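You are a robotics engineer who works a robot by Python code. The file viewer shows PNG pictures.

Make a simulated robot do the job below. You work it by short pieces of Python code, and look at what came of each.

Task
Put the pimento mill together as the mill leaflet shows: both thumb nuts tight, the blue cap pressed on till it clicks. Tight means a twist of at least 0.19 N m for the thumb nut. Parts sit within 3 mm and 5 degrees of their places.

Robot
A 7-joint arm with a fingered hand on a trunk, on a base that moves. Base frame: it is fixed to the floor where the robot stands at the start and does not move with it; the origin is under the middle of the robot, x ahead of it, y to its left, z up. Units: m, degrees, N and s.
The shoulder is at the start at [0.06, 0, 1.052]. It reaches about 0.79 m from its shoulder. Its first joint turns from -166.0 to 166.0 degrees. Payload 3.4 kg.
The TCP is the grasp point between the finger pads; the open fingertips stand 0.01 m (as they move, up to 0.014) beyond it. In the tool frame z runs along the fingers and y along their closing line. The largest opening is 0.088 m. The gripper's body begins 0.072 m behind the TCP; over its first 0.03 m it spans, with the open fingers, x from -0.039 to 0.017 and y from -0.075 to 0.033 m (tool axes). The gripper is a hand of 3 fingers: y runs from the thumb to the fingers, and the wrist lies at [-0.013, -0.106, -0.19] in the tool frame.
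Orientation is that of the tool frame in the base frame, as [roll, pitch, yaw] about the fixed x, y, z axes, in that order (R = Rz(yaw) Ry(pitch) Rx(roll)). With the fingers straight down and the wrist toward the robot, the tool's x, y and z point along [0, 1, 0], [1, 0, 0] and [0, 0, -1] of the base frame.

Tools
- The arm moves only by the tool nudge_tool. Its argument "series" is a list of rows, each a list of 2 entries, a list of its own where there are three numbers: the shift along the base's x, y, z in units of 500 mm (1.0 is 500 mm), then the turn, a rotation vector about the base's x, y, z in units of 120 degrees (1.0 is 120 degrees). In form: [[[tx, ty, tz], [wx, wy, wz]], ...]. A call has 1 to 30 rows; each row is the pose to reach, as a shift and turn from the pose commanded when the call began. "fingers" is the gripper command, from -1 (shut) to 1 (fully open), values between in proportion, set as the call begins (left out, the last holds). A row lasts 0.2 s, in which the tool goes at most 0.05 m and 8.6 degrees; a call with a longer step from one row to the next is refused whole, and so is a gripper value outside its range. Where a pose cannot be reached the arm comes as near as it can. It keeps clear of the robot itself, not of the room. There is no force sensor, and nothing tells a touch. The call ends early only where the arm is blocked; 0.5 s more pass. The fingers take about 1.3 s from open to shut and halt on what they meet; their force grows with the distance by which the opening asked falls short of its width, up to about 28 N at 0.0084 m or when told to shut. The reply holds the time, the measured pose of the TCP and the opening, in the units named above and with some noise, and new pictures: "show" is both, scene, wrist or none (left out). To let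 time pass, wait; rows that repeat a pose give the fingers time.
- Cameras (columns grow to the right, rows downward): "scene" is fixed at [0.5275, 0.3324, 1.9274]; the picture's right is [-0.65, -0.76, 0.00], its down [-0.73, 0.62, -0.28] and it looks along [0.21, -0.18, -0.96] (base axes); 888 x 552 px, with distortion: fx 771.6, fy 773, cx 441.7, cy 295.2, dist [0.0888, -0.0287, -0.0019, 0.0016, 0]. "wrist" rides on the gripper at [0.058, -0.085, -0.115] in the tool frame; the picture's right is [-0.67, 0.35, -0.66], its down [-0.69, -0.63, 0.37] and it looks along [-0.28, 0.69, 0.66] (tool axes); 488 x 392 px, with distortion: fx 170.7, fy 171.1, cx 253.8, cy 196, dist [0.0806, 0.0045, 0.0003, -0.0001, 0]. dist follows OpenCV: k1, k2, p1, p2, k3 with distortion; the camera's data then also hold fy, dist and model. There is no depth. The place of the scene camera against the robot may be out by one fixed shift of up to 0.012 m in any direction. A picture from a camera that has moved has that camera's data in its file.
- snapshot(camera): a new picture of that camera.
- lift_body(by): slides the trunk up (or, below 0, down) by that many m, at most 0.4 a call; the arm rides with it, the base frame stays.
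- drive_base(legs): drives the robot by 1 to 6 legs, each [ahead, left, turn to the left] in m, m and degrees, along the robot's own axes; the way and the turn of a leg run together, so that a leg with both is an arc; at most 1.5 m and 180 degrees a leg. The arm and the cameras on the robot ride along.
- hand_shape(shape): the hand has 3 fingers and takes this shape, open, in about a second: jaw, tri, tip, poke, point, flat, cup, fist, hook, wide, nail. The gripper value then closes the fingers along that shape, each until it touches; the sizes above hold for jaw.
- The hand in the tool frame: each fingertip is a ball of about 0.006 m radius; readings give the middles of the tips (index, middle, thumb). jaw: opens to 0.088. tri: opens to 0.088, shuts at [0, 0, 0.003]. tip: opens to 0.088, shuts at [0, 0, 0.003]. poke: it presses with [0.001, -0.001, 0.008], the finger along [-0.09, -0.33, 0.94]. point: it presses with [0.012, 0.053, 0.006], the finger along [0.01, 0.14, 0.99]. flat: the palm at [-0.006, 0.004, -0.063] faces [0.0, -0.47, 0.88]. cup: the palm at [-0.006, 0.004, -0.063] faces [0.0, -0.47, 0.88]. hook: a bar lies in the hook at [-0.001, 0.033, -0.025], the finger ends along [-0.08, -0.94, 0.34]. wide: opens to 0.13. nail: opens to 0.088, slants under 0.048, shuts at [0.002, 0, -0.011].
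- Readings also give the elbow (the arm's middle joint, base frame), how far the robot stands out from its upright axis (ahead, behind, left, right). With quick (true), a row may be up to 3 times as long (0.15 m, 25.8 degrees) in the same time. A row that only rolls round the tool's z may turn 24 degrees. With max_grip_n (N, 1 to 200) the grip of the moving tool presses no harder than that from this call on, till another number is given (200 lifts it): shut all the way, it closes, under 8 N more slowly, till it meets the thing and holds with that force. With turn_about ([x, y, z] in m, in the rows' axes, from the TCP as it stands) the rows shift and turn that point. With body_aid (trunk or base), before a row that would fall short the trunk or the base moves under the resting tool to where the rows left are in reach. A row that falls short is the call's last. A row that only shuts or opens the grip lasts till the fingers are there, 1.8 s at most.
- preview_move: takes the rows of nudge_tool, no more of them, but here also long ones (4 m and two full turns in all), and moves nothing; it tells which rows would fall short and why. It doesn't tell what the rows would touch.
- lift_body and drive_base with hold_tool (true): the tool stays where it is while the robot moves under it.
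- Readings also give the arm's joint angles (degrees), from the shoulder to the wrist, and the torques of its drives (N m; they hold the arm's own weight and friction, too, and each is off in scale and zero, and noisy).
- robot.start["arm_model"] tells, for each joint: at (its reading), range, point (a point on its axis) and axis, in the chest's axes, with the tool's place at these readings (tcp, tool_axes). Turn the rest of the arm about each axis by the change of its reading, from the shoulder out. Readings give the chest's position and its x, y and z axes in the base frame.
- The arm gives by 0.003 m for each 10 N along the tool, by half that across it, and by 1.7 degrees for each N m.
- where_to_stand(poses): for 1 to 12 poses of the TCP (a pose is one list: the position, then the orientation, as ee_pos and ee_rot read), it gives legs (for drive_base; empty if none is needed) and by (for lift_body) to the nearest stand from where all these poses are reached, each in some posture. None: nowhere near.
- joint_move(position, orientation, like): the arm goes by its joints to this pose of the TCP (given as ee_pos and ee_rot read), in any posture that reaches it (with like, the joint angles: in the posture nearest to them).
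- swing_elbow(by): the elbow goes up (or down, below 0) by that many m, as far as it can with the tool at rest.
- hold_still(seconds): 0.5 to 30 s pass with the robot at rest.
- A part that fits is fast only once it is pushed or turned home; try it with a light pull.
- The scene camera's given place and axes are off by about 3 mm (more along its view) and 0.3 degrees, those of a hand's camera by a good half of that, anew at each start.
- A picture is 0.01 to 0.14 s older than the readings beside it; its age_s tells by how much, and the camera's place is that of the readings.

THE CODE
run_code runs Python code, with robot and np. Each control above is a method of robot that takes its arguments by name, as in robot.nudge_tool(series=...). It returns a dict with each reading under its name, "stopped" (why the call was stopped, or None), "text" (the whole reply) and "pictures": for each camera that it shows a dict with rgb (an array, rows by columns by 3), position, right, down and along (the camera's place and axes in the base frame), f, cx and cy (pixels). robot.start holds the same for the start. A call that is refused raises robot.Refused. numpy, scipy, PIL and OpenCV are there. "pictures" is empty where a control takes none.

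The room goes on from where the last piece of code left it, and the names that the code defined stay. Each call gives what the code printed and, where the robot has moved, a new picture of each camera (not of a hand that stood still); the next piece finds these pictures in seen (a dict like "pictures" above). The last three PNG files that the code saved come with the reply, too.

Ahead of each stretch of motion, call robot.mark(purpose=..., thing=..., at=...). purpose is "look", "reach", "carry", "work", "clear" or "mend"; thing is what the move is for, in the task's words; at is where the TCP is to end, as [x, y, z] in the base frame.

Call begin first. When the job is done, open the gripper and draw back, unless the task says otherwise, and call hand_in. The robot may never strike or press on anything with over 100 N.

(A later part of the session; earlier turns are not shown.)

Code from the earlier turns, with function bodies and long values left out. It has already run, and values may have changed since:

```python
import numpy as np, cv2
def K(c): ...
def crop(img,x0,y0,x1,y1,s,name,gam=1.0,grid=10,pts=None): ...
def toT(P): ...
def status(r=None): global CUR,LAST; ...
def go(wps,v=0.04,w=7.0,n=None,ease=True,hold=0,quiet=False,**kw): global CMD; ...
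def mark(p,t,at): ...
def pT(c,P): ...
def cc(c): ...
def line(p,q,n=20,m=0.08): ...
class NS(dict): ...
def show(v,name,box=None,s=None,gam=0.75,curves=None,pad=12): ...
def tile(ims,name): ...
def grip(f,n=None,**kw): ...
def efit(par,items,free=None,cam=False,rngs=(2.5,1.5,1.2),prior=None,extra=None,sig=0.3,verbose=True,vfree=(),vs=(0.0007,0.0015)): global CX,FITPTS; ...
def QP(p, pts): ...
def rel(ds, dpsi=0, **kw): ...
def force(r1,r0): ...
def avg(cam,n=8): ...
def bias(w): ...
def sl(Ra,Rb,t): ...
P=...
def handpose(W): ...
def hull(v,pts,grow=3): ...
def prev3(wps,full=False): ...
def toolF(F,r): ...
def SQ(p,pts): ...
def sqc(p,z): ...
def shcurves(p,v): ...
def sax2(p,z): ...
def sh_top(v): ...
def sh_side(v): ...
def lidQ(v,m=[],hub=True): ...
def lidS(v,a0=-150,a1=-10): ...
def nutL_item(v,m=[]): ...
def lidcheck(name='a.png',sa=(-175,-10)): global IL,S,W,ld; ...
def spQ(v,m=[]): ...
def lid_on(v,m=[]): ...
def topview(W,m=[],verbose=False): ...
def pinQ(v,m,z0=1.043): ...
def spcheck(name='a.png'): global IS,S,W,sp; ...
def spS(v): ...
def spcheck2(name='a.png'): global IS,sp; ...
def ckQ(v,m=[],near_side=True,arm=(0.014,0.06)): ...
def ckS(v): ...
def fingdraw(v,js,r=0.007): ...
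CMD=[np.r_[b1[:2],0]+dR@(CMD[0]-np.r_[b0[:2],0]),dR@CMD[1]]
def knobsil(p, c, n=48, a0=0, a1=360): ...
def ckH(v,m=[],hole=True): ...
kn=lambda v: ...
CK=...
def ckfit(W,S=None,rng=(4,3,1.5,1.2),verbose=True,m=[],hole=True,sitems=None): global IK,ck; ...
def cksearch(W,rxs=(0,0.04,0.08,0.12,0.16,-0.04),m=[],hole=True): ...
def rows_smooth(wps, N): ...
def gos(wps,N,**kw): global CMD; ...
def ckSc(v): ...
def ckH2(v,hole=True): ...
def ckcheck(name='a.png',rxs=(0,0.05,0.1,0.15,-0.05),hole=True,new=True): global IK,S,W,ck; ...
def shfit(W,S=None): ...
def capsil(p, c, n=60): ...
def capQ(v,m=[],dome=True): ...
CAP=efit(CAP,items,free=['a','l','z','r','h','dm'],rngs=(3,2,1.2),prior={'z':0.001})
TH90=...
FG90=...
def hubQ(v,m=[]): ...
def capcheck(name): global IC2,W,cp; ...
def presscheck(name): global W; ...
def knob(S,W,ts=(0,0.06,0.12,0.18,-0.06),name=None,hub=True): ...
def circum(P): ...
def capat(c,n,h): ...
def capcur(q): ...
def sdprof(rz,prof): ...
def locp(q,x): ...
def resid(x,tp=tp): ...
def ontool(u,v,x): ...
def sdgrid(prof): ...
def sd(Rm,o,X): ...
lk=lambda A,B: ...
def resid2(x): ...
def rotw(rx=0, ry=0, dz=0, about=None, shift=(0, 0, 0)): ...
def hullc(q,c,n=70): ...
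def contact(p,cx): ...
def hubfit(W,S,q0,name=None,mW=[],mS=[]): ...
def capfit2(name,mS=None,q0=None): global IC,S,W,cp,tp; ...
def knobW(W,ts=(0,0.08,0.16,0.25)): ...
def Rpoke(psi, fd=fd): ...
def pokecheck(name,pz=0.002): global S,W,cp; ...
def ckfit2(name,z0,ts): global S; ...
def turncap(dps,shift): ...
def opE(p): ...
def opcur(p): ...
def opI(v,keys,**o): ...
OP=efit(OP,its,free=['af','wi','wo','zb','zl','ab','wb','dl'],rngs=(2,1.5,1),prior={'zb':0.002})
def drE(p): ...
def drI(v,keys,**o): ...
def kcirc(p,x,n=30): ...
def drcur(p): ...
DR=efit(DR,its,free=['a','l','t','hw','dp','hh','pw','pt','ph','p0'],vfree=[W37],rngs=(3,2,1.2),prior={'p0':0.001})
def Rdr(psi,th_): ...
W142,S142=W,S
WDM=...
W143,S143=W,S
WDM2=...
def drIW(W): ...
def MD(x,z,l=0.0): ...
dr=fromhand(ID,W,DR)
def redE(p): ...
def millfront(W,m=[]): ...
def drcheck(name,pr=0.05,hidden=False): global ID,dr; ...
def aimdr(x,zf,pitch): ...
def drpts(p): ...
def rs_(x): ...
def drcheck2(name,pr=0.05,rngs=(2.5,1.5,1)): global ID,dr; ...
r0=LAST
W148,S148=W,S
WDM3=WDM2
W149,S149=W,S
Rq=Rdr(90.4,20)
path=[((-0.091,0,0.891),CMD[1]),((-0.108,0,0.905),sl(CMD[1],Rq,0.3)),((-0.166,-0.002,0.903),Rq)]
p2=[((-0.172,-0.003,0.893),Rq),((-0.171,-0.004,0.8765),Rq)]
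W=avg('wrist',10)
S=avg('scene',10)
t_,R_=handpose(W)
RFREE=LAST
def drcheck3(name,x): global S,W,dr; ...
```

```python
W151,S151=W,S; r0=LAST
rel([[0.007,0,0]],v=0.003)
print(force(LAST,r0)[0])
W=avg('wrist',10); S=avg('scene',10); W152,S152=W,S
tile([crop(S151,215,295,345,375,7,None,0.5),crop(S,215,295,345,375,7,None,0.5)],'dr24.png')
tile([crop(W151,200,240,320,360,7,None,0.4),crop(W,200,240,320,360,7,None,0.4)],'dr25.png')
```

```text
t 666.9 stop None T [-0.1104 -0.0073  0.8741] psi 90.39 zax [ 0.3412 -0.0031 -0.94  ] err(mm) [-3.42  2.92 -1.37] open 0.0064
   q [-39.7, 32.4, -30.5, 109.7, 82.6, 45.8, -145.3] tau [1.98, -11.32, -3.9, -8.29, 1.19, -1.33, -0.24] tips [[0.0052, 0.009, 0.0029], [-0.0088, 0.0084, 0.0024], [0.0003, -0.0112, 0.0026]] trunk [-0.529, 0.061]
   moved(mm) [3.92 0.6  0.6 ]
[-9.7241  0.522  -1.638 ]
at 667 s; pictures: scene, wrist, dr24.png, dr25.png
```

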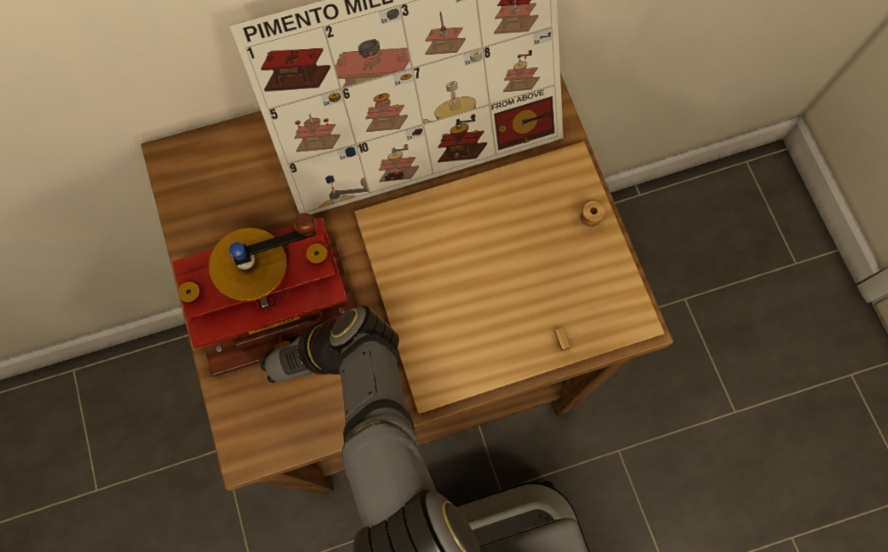

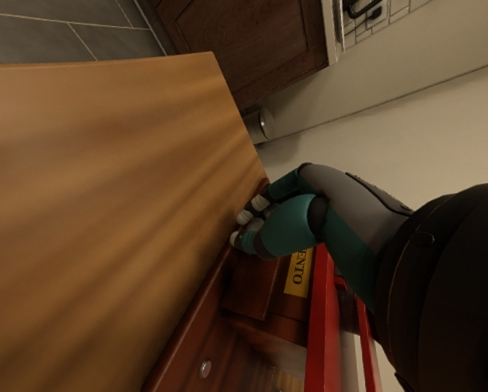

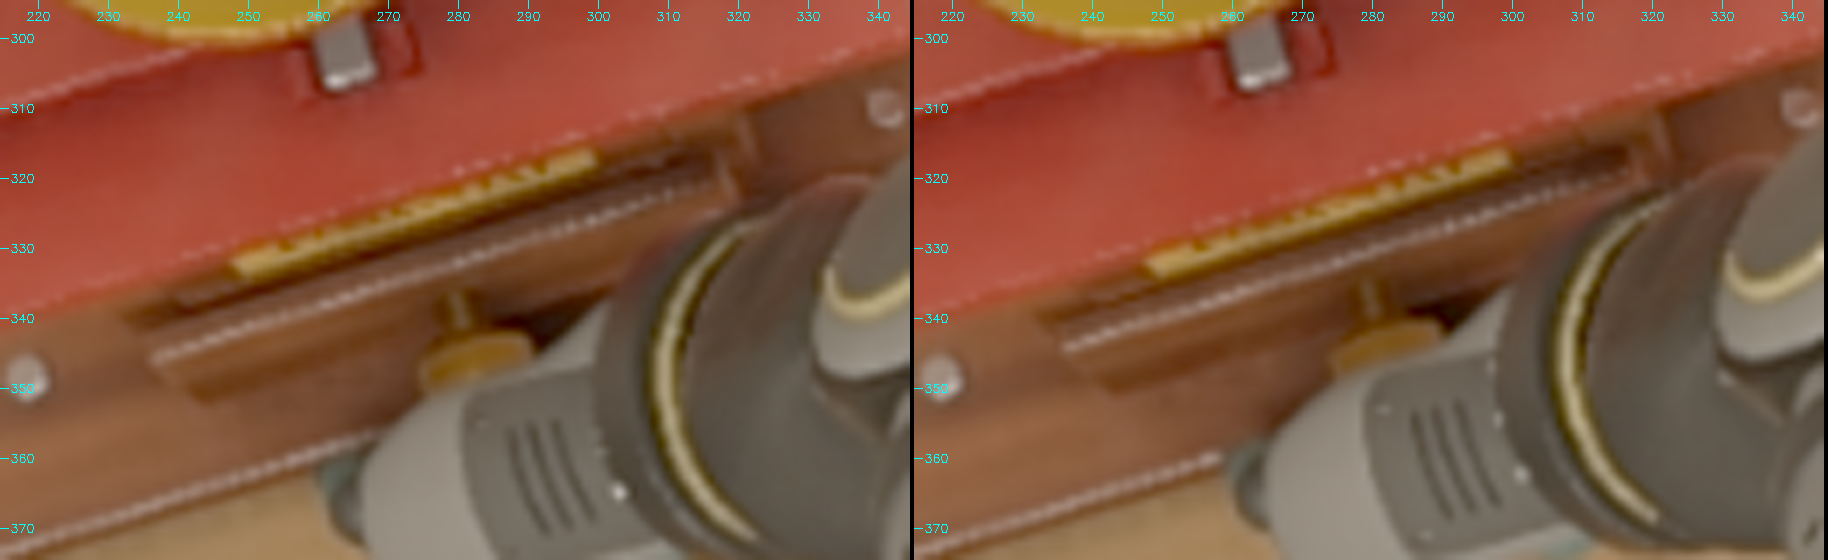

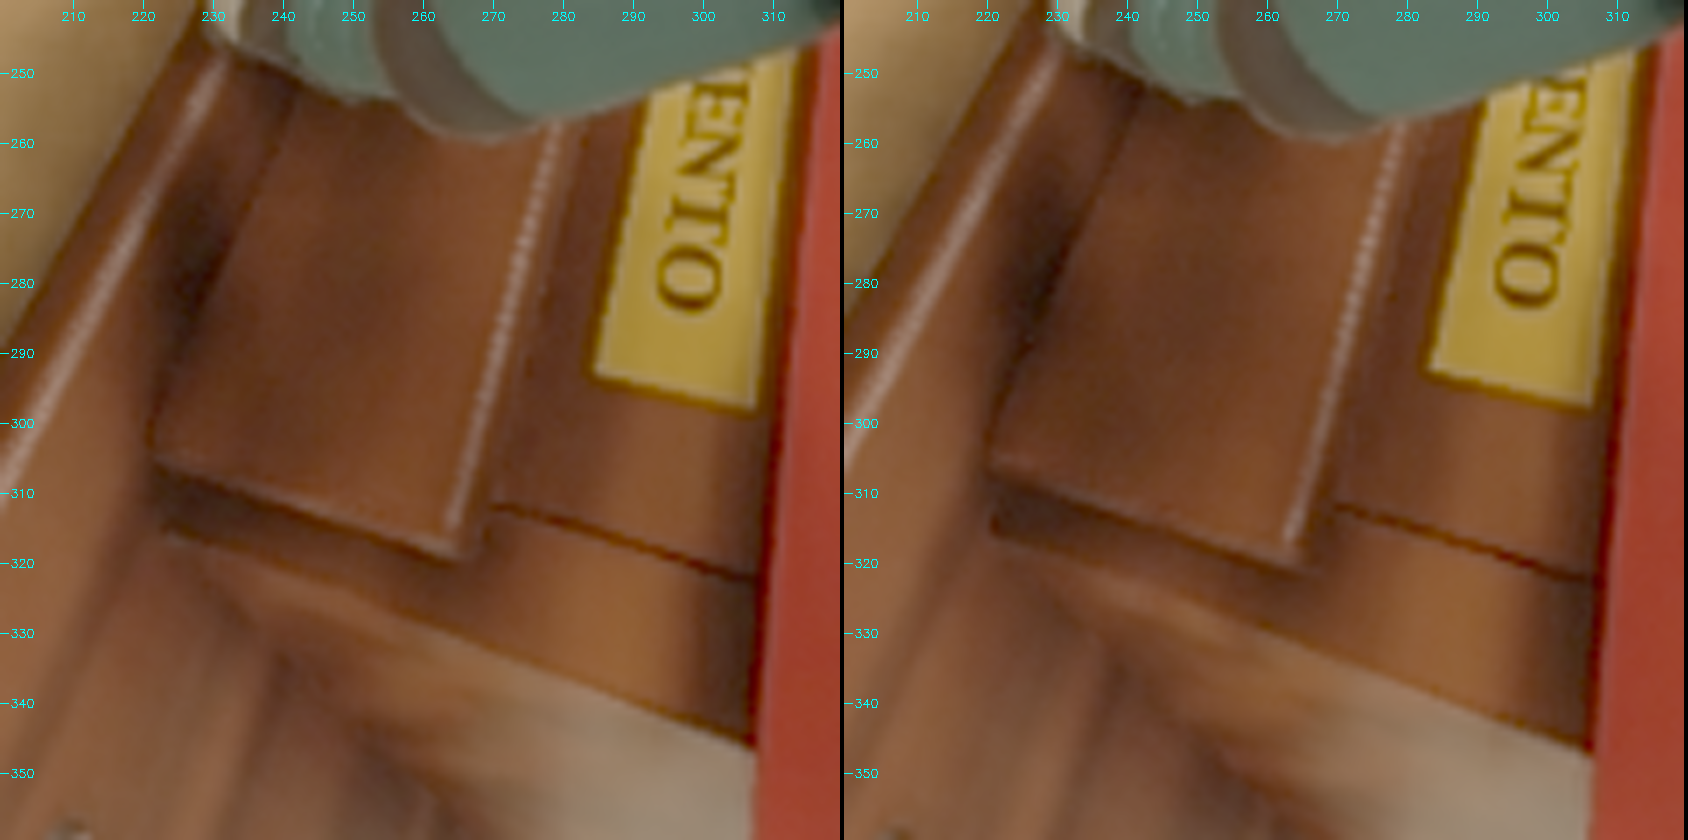

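```python
c_=toT(CMD[0]); end=np.array([-0.20,-0.14,0.97])
mark('clear','drawer',end)
go([(c_+[-0.016,0,0.001],CMD[1])],v=0.012)
path=[(c_+[-0.05,-0.005,0.02],CMD[1]),(end,Rdr(80,14))]; print(prev3(path))
go(path,v=0.035,fingers=1,max_grip_n=200)
W=avg('wrist',16); S=avg('scene',16); W153,S153=W,S
d0=NS(DR); o=MD(0,0.8507); d0.update(a=o[0],l=o[1],z=o[2],rx=0.0,ry=0.0,t=P.mt)
tile([show(S,None,(165,205,375,385),6,0.6,curves=drcur(d0)[7:]),crop(S,165,205,375,385,4,None,0.6)],'fin1.png')
u=pT(cc(W),np.array([[-0.01,0,0.95]]))[0]; print(u)
crop(W,u[0]-110,u[1]-90,u[0]+130,u[1]+90,6,'fin2.png',0.55)
```

```text
t 668.0 stop None T [-0.1231 -0.0074  0.8755] psi 90.16 zax [ 0.3454 -0.0045 -0.9384] err(mm) [-0.11  2.83 -0.96] open 0.0062
   q [-40.5, 29.6, -30.2, 113.6, 83.5, 44.0, -147.2] tau [-0.15, -9.44, -1.0, -4.11, 0.42, 0.29, 0.01] tips [[0.0052, 0.009, 0.0029], [-0.0095, 0.0107, 0.0026], [0.0003, -0.0112, 0.0026]] trunk [-0.529, 0.061]
every row is in reach
t 670.1 stop None T [-0.2002 -0.1379  0.9695] psi 79.91 zax [ 0.2413 -0.0426 -0.9695] err(mm) [-0.25  2.1  -0.47] open 0.1297
   q [-36.0, -4.3, -42.0, 130.3, 47.7, 47.7, -122.6] tau [0.17, -3.35, 0.83, -5.06, 0.28, 0.21, 0.1] tips [[0.0044, 0.0699, -0.0117], [-0.0086, 0.0716, -0.0107], [0.0004, -0.0715, -0.013]] trunk [-0.529, 0.061]
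[309.6836 219.4742]
at 670 s; pictures: scene, wrist, fin2.png
```

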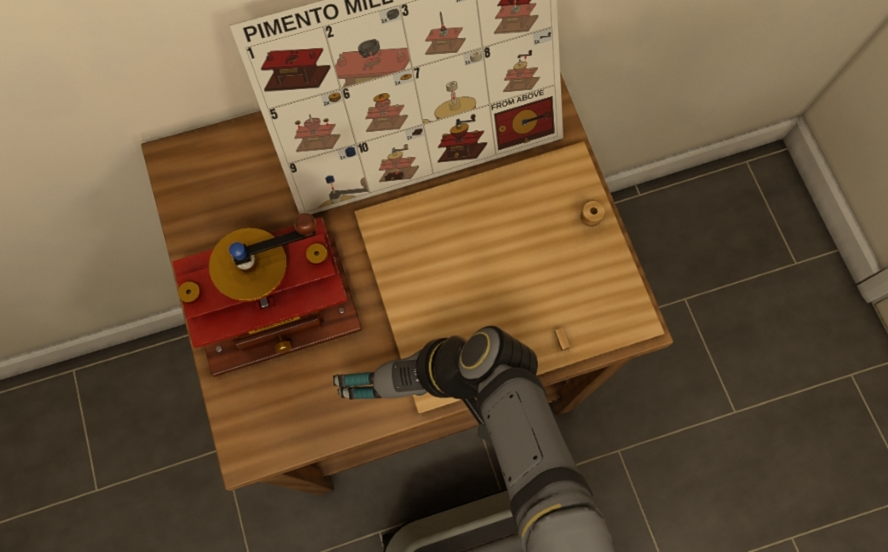

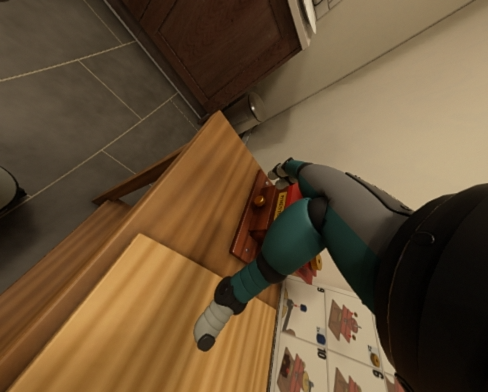

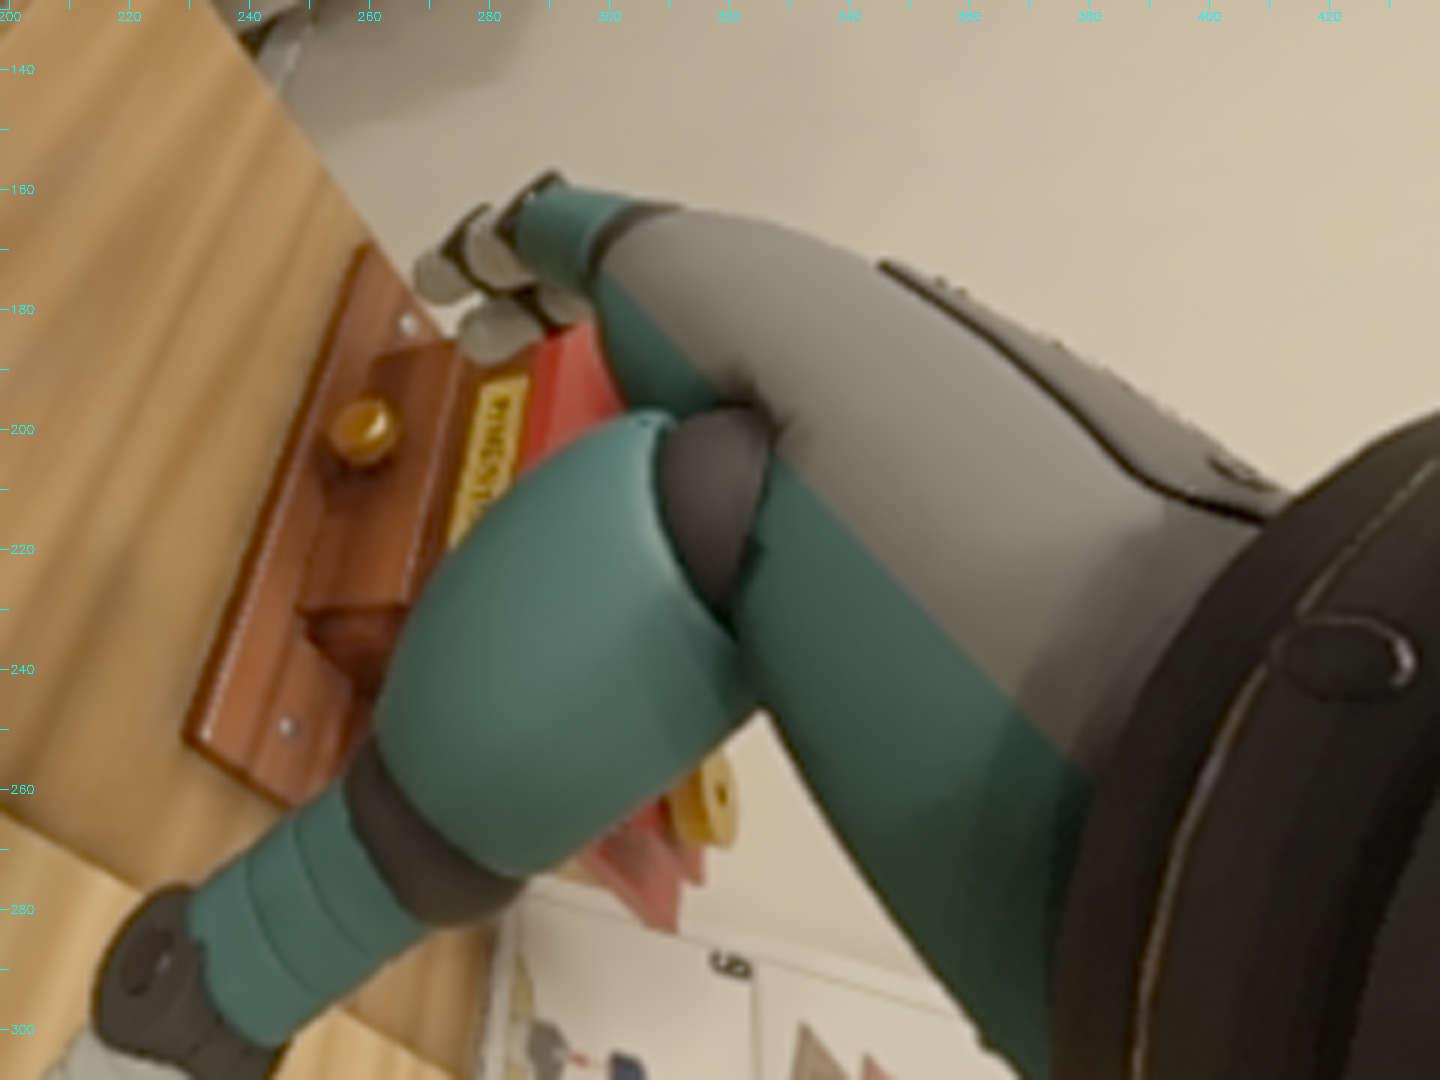

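```python
S['mask']=[]; W['mask']=[WDM]; W['d']=np.zeros(6)
def khull(p,c): return kcirc(p,-p.kd)
its=drI(S,['pb','ptf'],minG=1.0,w=0.7)+drI(W,['pb','prf','plf'],minG=1.5)+[(W,lambda p,c,k=k:line(*opE(OP)[k],14,0.1),{'minG':1.5}) for k in('bb','br')]
df=efit(d0,its,free=['a','l','t'],vfree=[W],prior={'a':0.003,'l':0.003,'t':0.02},rngs=(2,1.2),vs=(0.0012,0.002))
print('drawer gap mm',1e3*((np.array([df.a,df.l])-[P.ma,P.ml])@[np.cos(P.mt),np.sin(P.mt)]-OP.af),'l',df.l-d0.l,'yaw',np.degrees(df.t-P.mt))
a1=show(S,None,(215,300,345,375),8,0.5,curves=drcur(d0)[7:]); a2=show(W,None,(225,165,295,255),7,0.45,curves=drcur(d0)[7:])
tile([a1,a2],'final3.png')
# crank and cap from the side views taken at the drawer pick, and now
W143['mask']=[]; c0=NS(CK); c0.update(a=-0.0068,l=-0.001,z=1.0422,rx=0.035,ry=0.0,t=0.03)
q_=efit(c0,ckSc(S),free=['a','l','t'],prior={'a':0.001,'l':0.001,'t':0.05},rngs=(2,1)); print('crank yaw vs mill',np.degrees(q_.t-P.mt))
k0=NS(CAP); k0.update(a=-0.0073,l=-0.0003,z=1.0428)
k_=efit(k0,[(S,lambda p,c:hullc(p,c),{'minG':2})],free=['a','l'],rngs=(2,1))
tile([crop(S142,165,205,345,325,5,None,0.7),crop(S,165,205,345,325,5,None,0.7)],'final4.png')
crop(W143,340,95,488,185,10,'final5.png',0.6)
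```

```text
cost 29.7 a=-0.0637(0.15) l=0.0029(0.53) t=0.0185(4.74)
res 0:13/-0.41/0.59 1:14/0.38/0.23 2:10/-0.35/0.44 3:10/0.02/0.14 4:1/0.01/0.00 5:14/0.11/0.10 6:9/0.03/0.13
  view d (T, mm, mrad) [ 0.13 -1.06  0.59] [-0.21 -0.32 -0.39]
drawer gap mm 1.6727656720537527 l 0.002309264514874509 yaw 0.6797940731573435
cost 21.9 a=-0.0071(0.17) l=-0.0014(0.14) t=0.0373(3.36)
res 0:20/0.04/0.13 1:23/-0.08/0.28 2:34/-0.25/0.39
crank yaw vs mill 1.7544941831571335
cost 10.5 a=-0.0070(0.14) l=-0.0001(0.12)
res 0:64/0.24/0.24
at 670 s; pictures: final3.png, final4.png, final5.png
```

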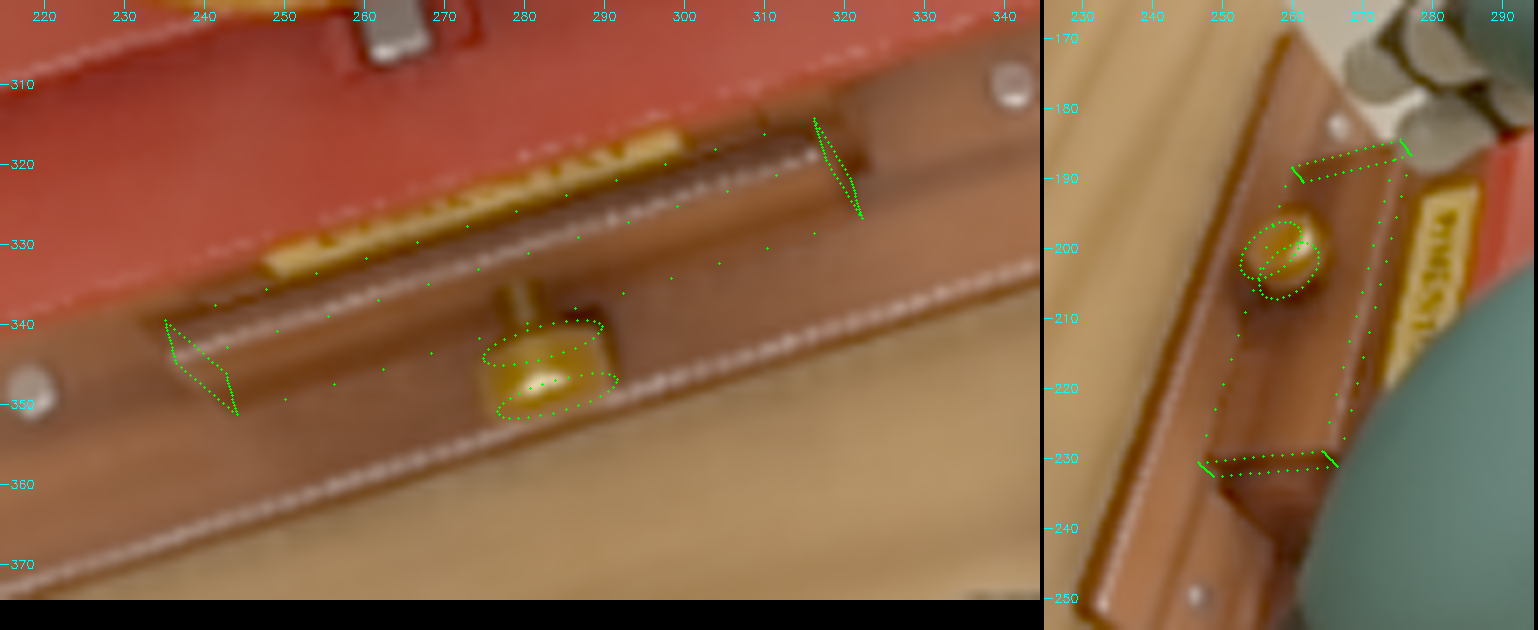

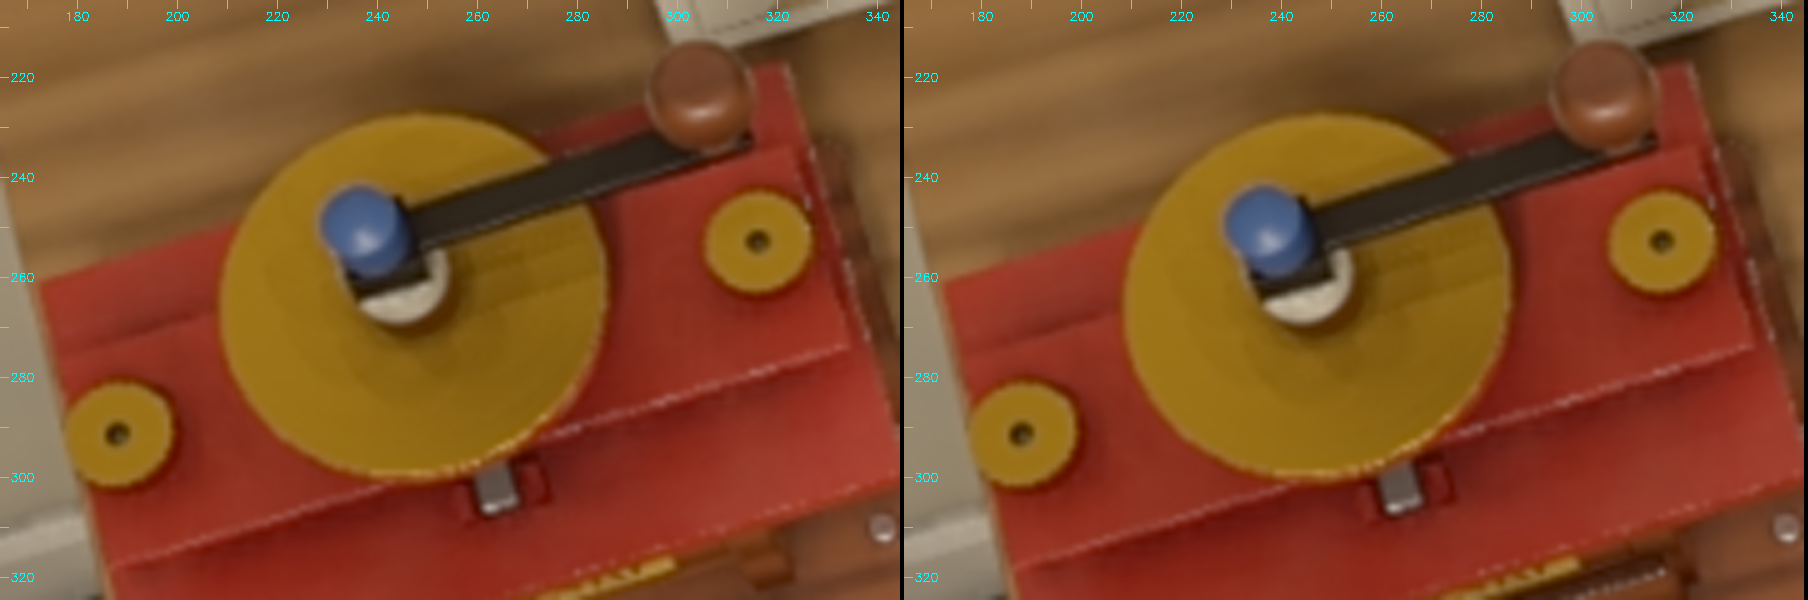

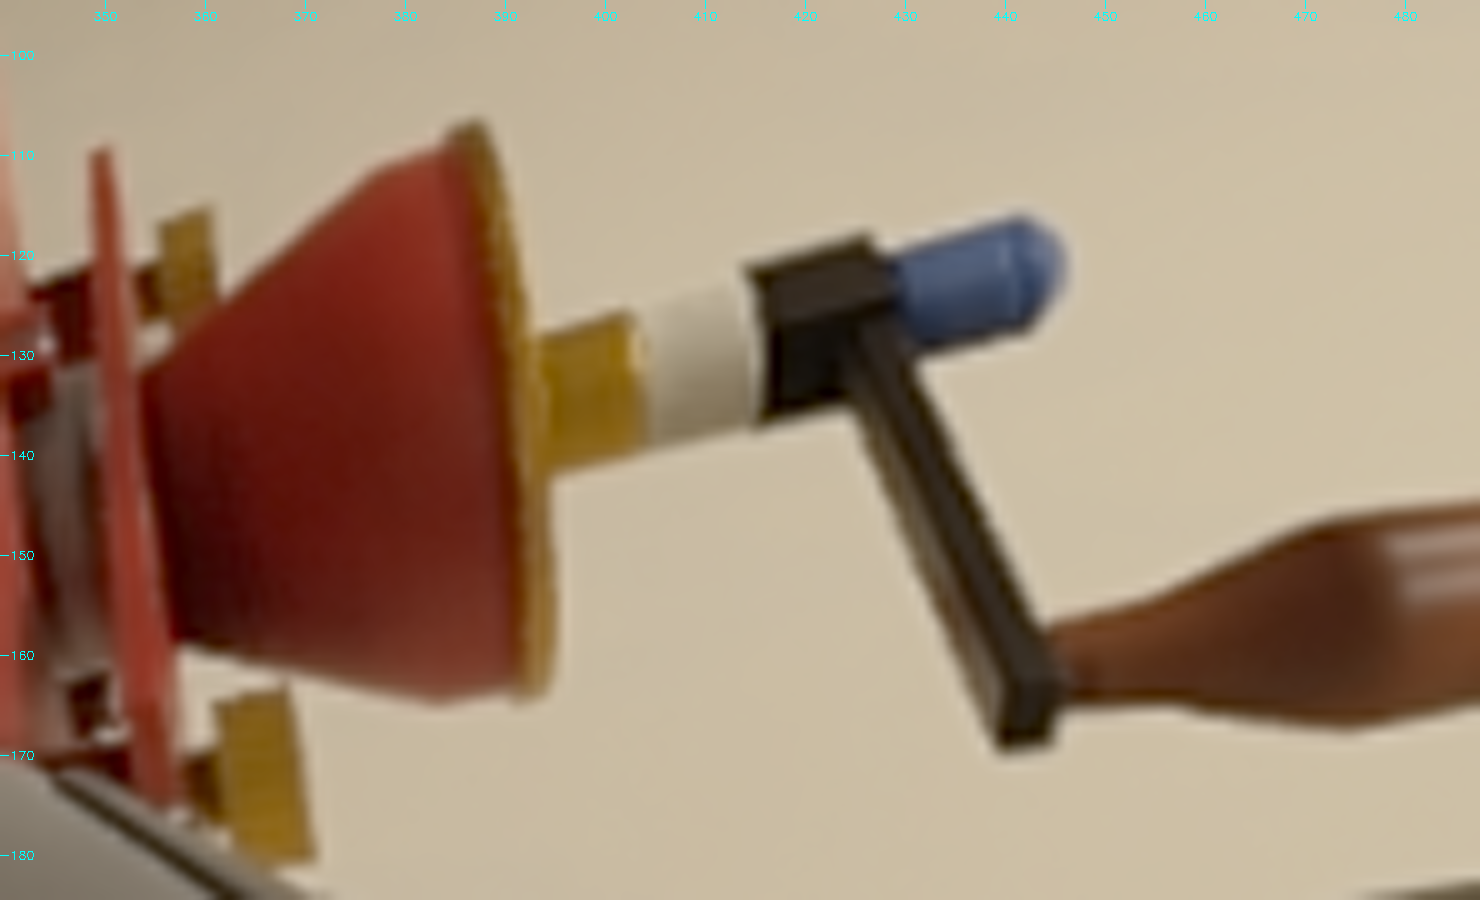

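Request:
hand_in()

```text
Handed in.
```

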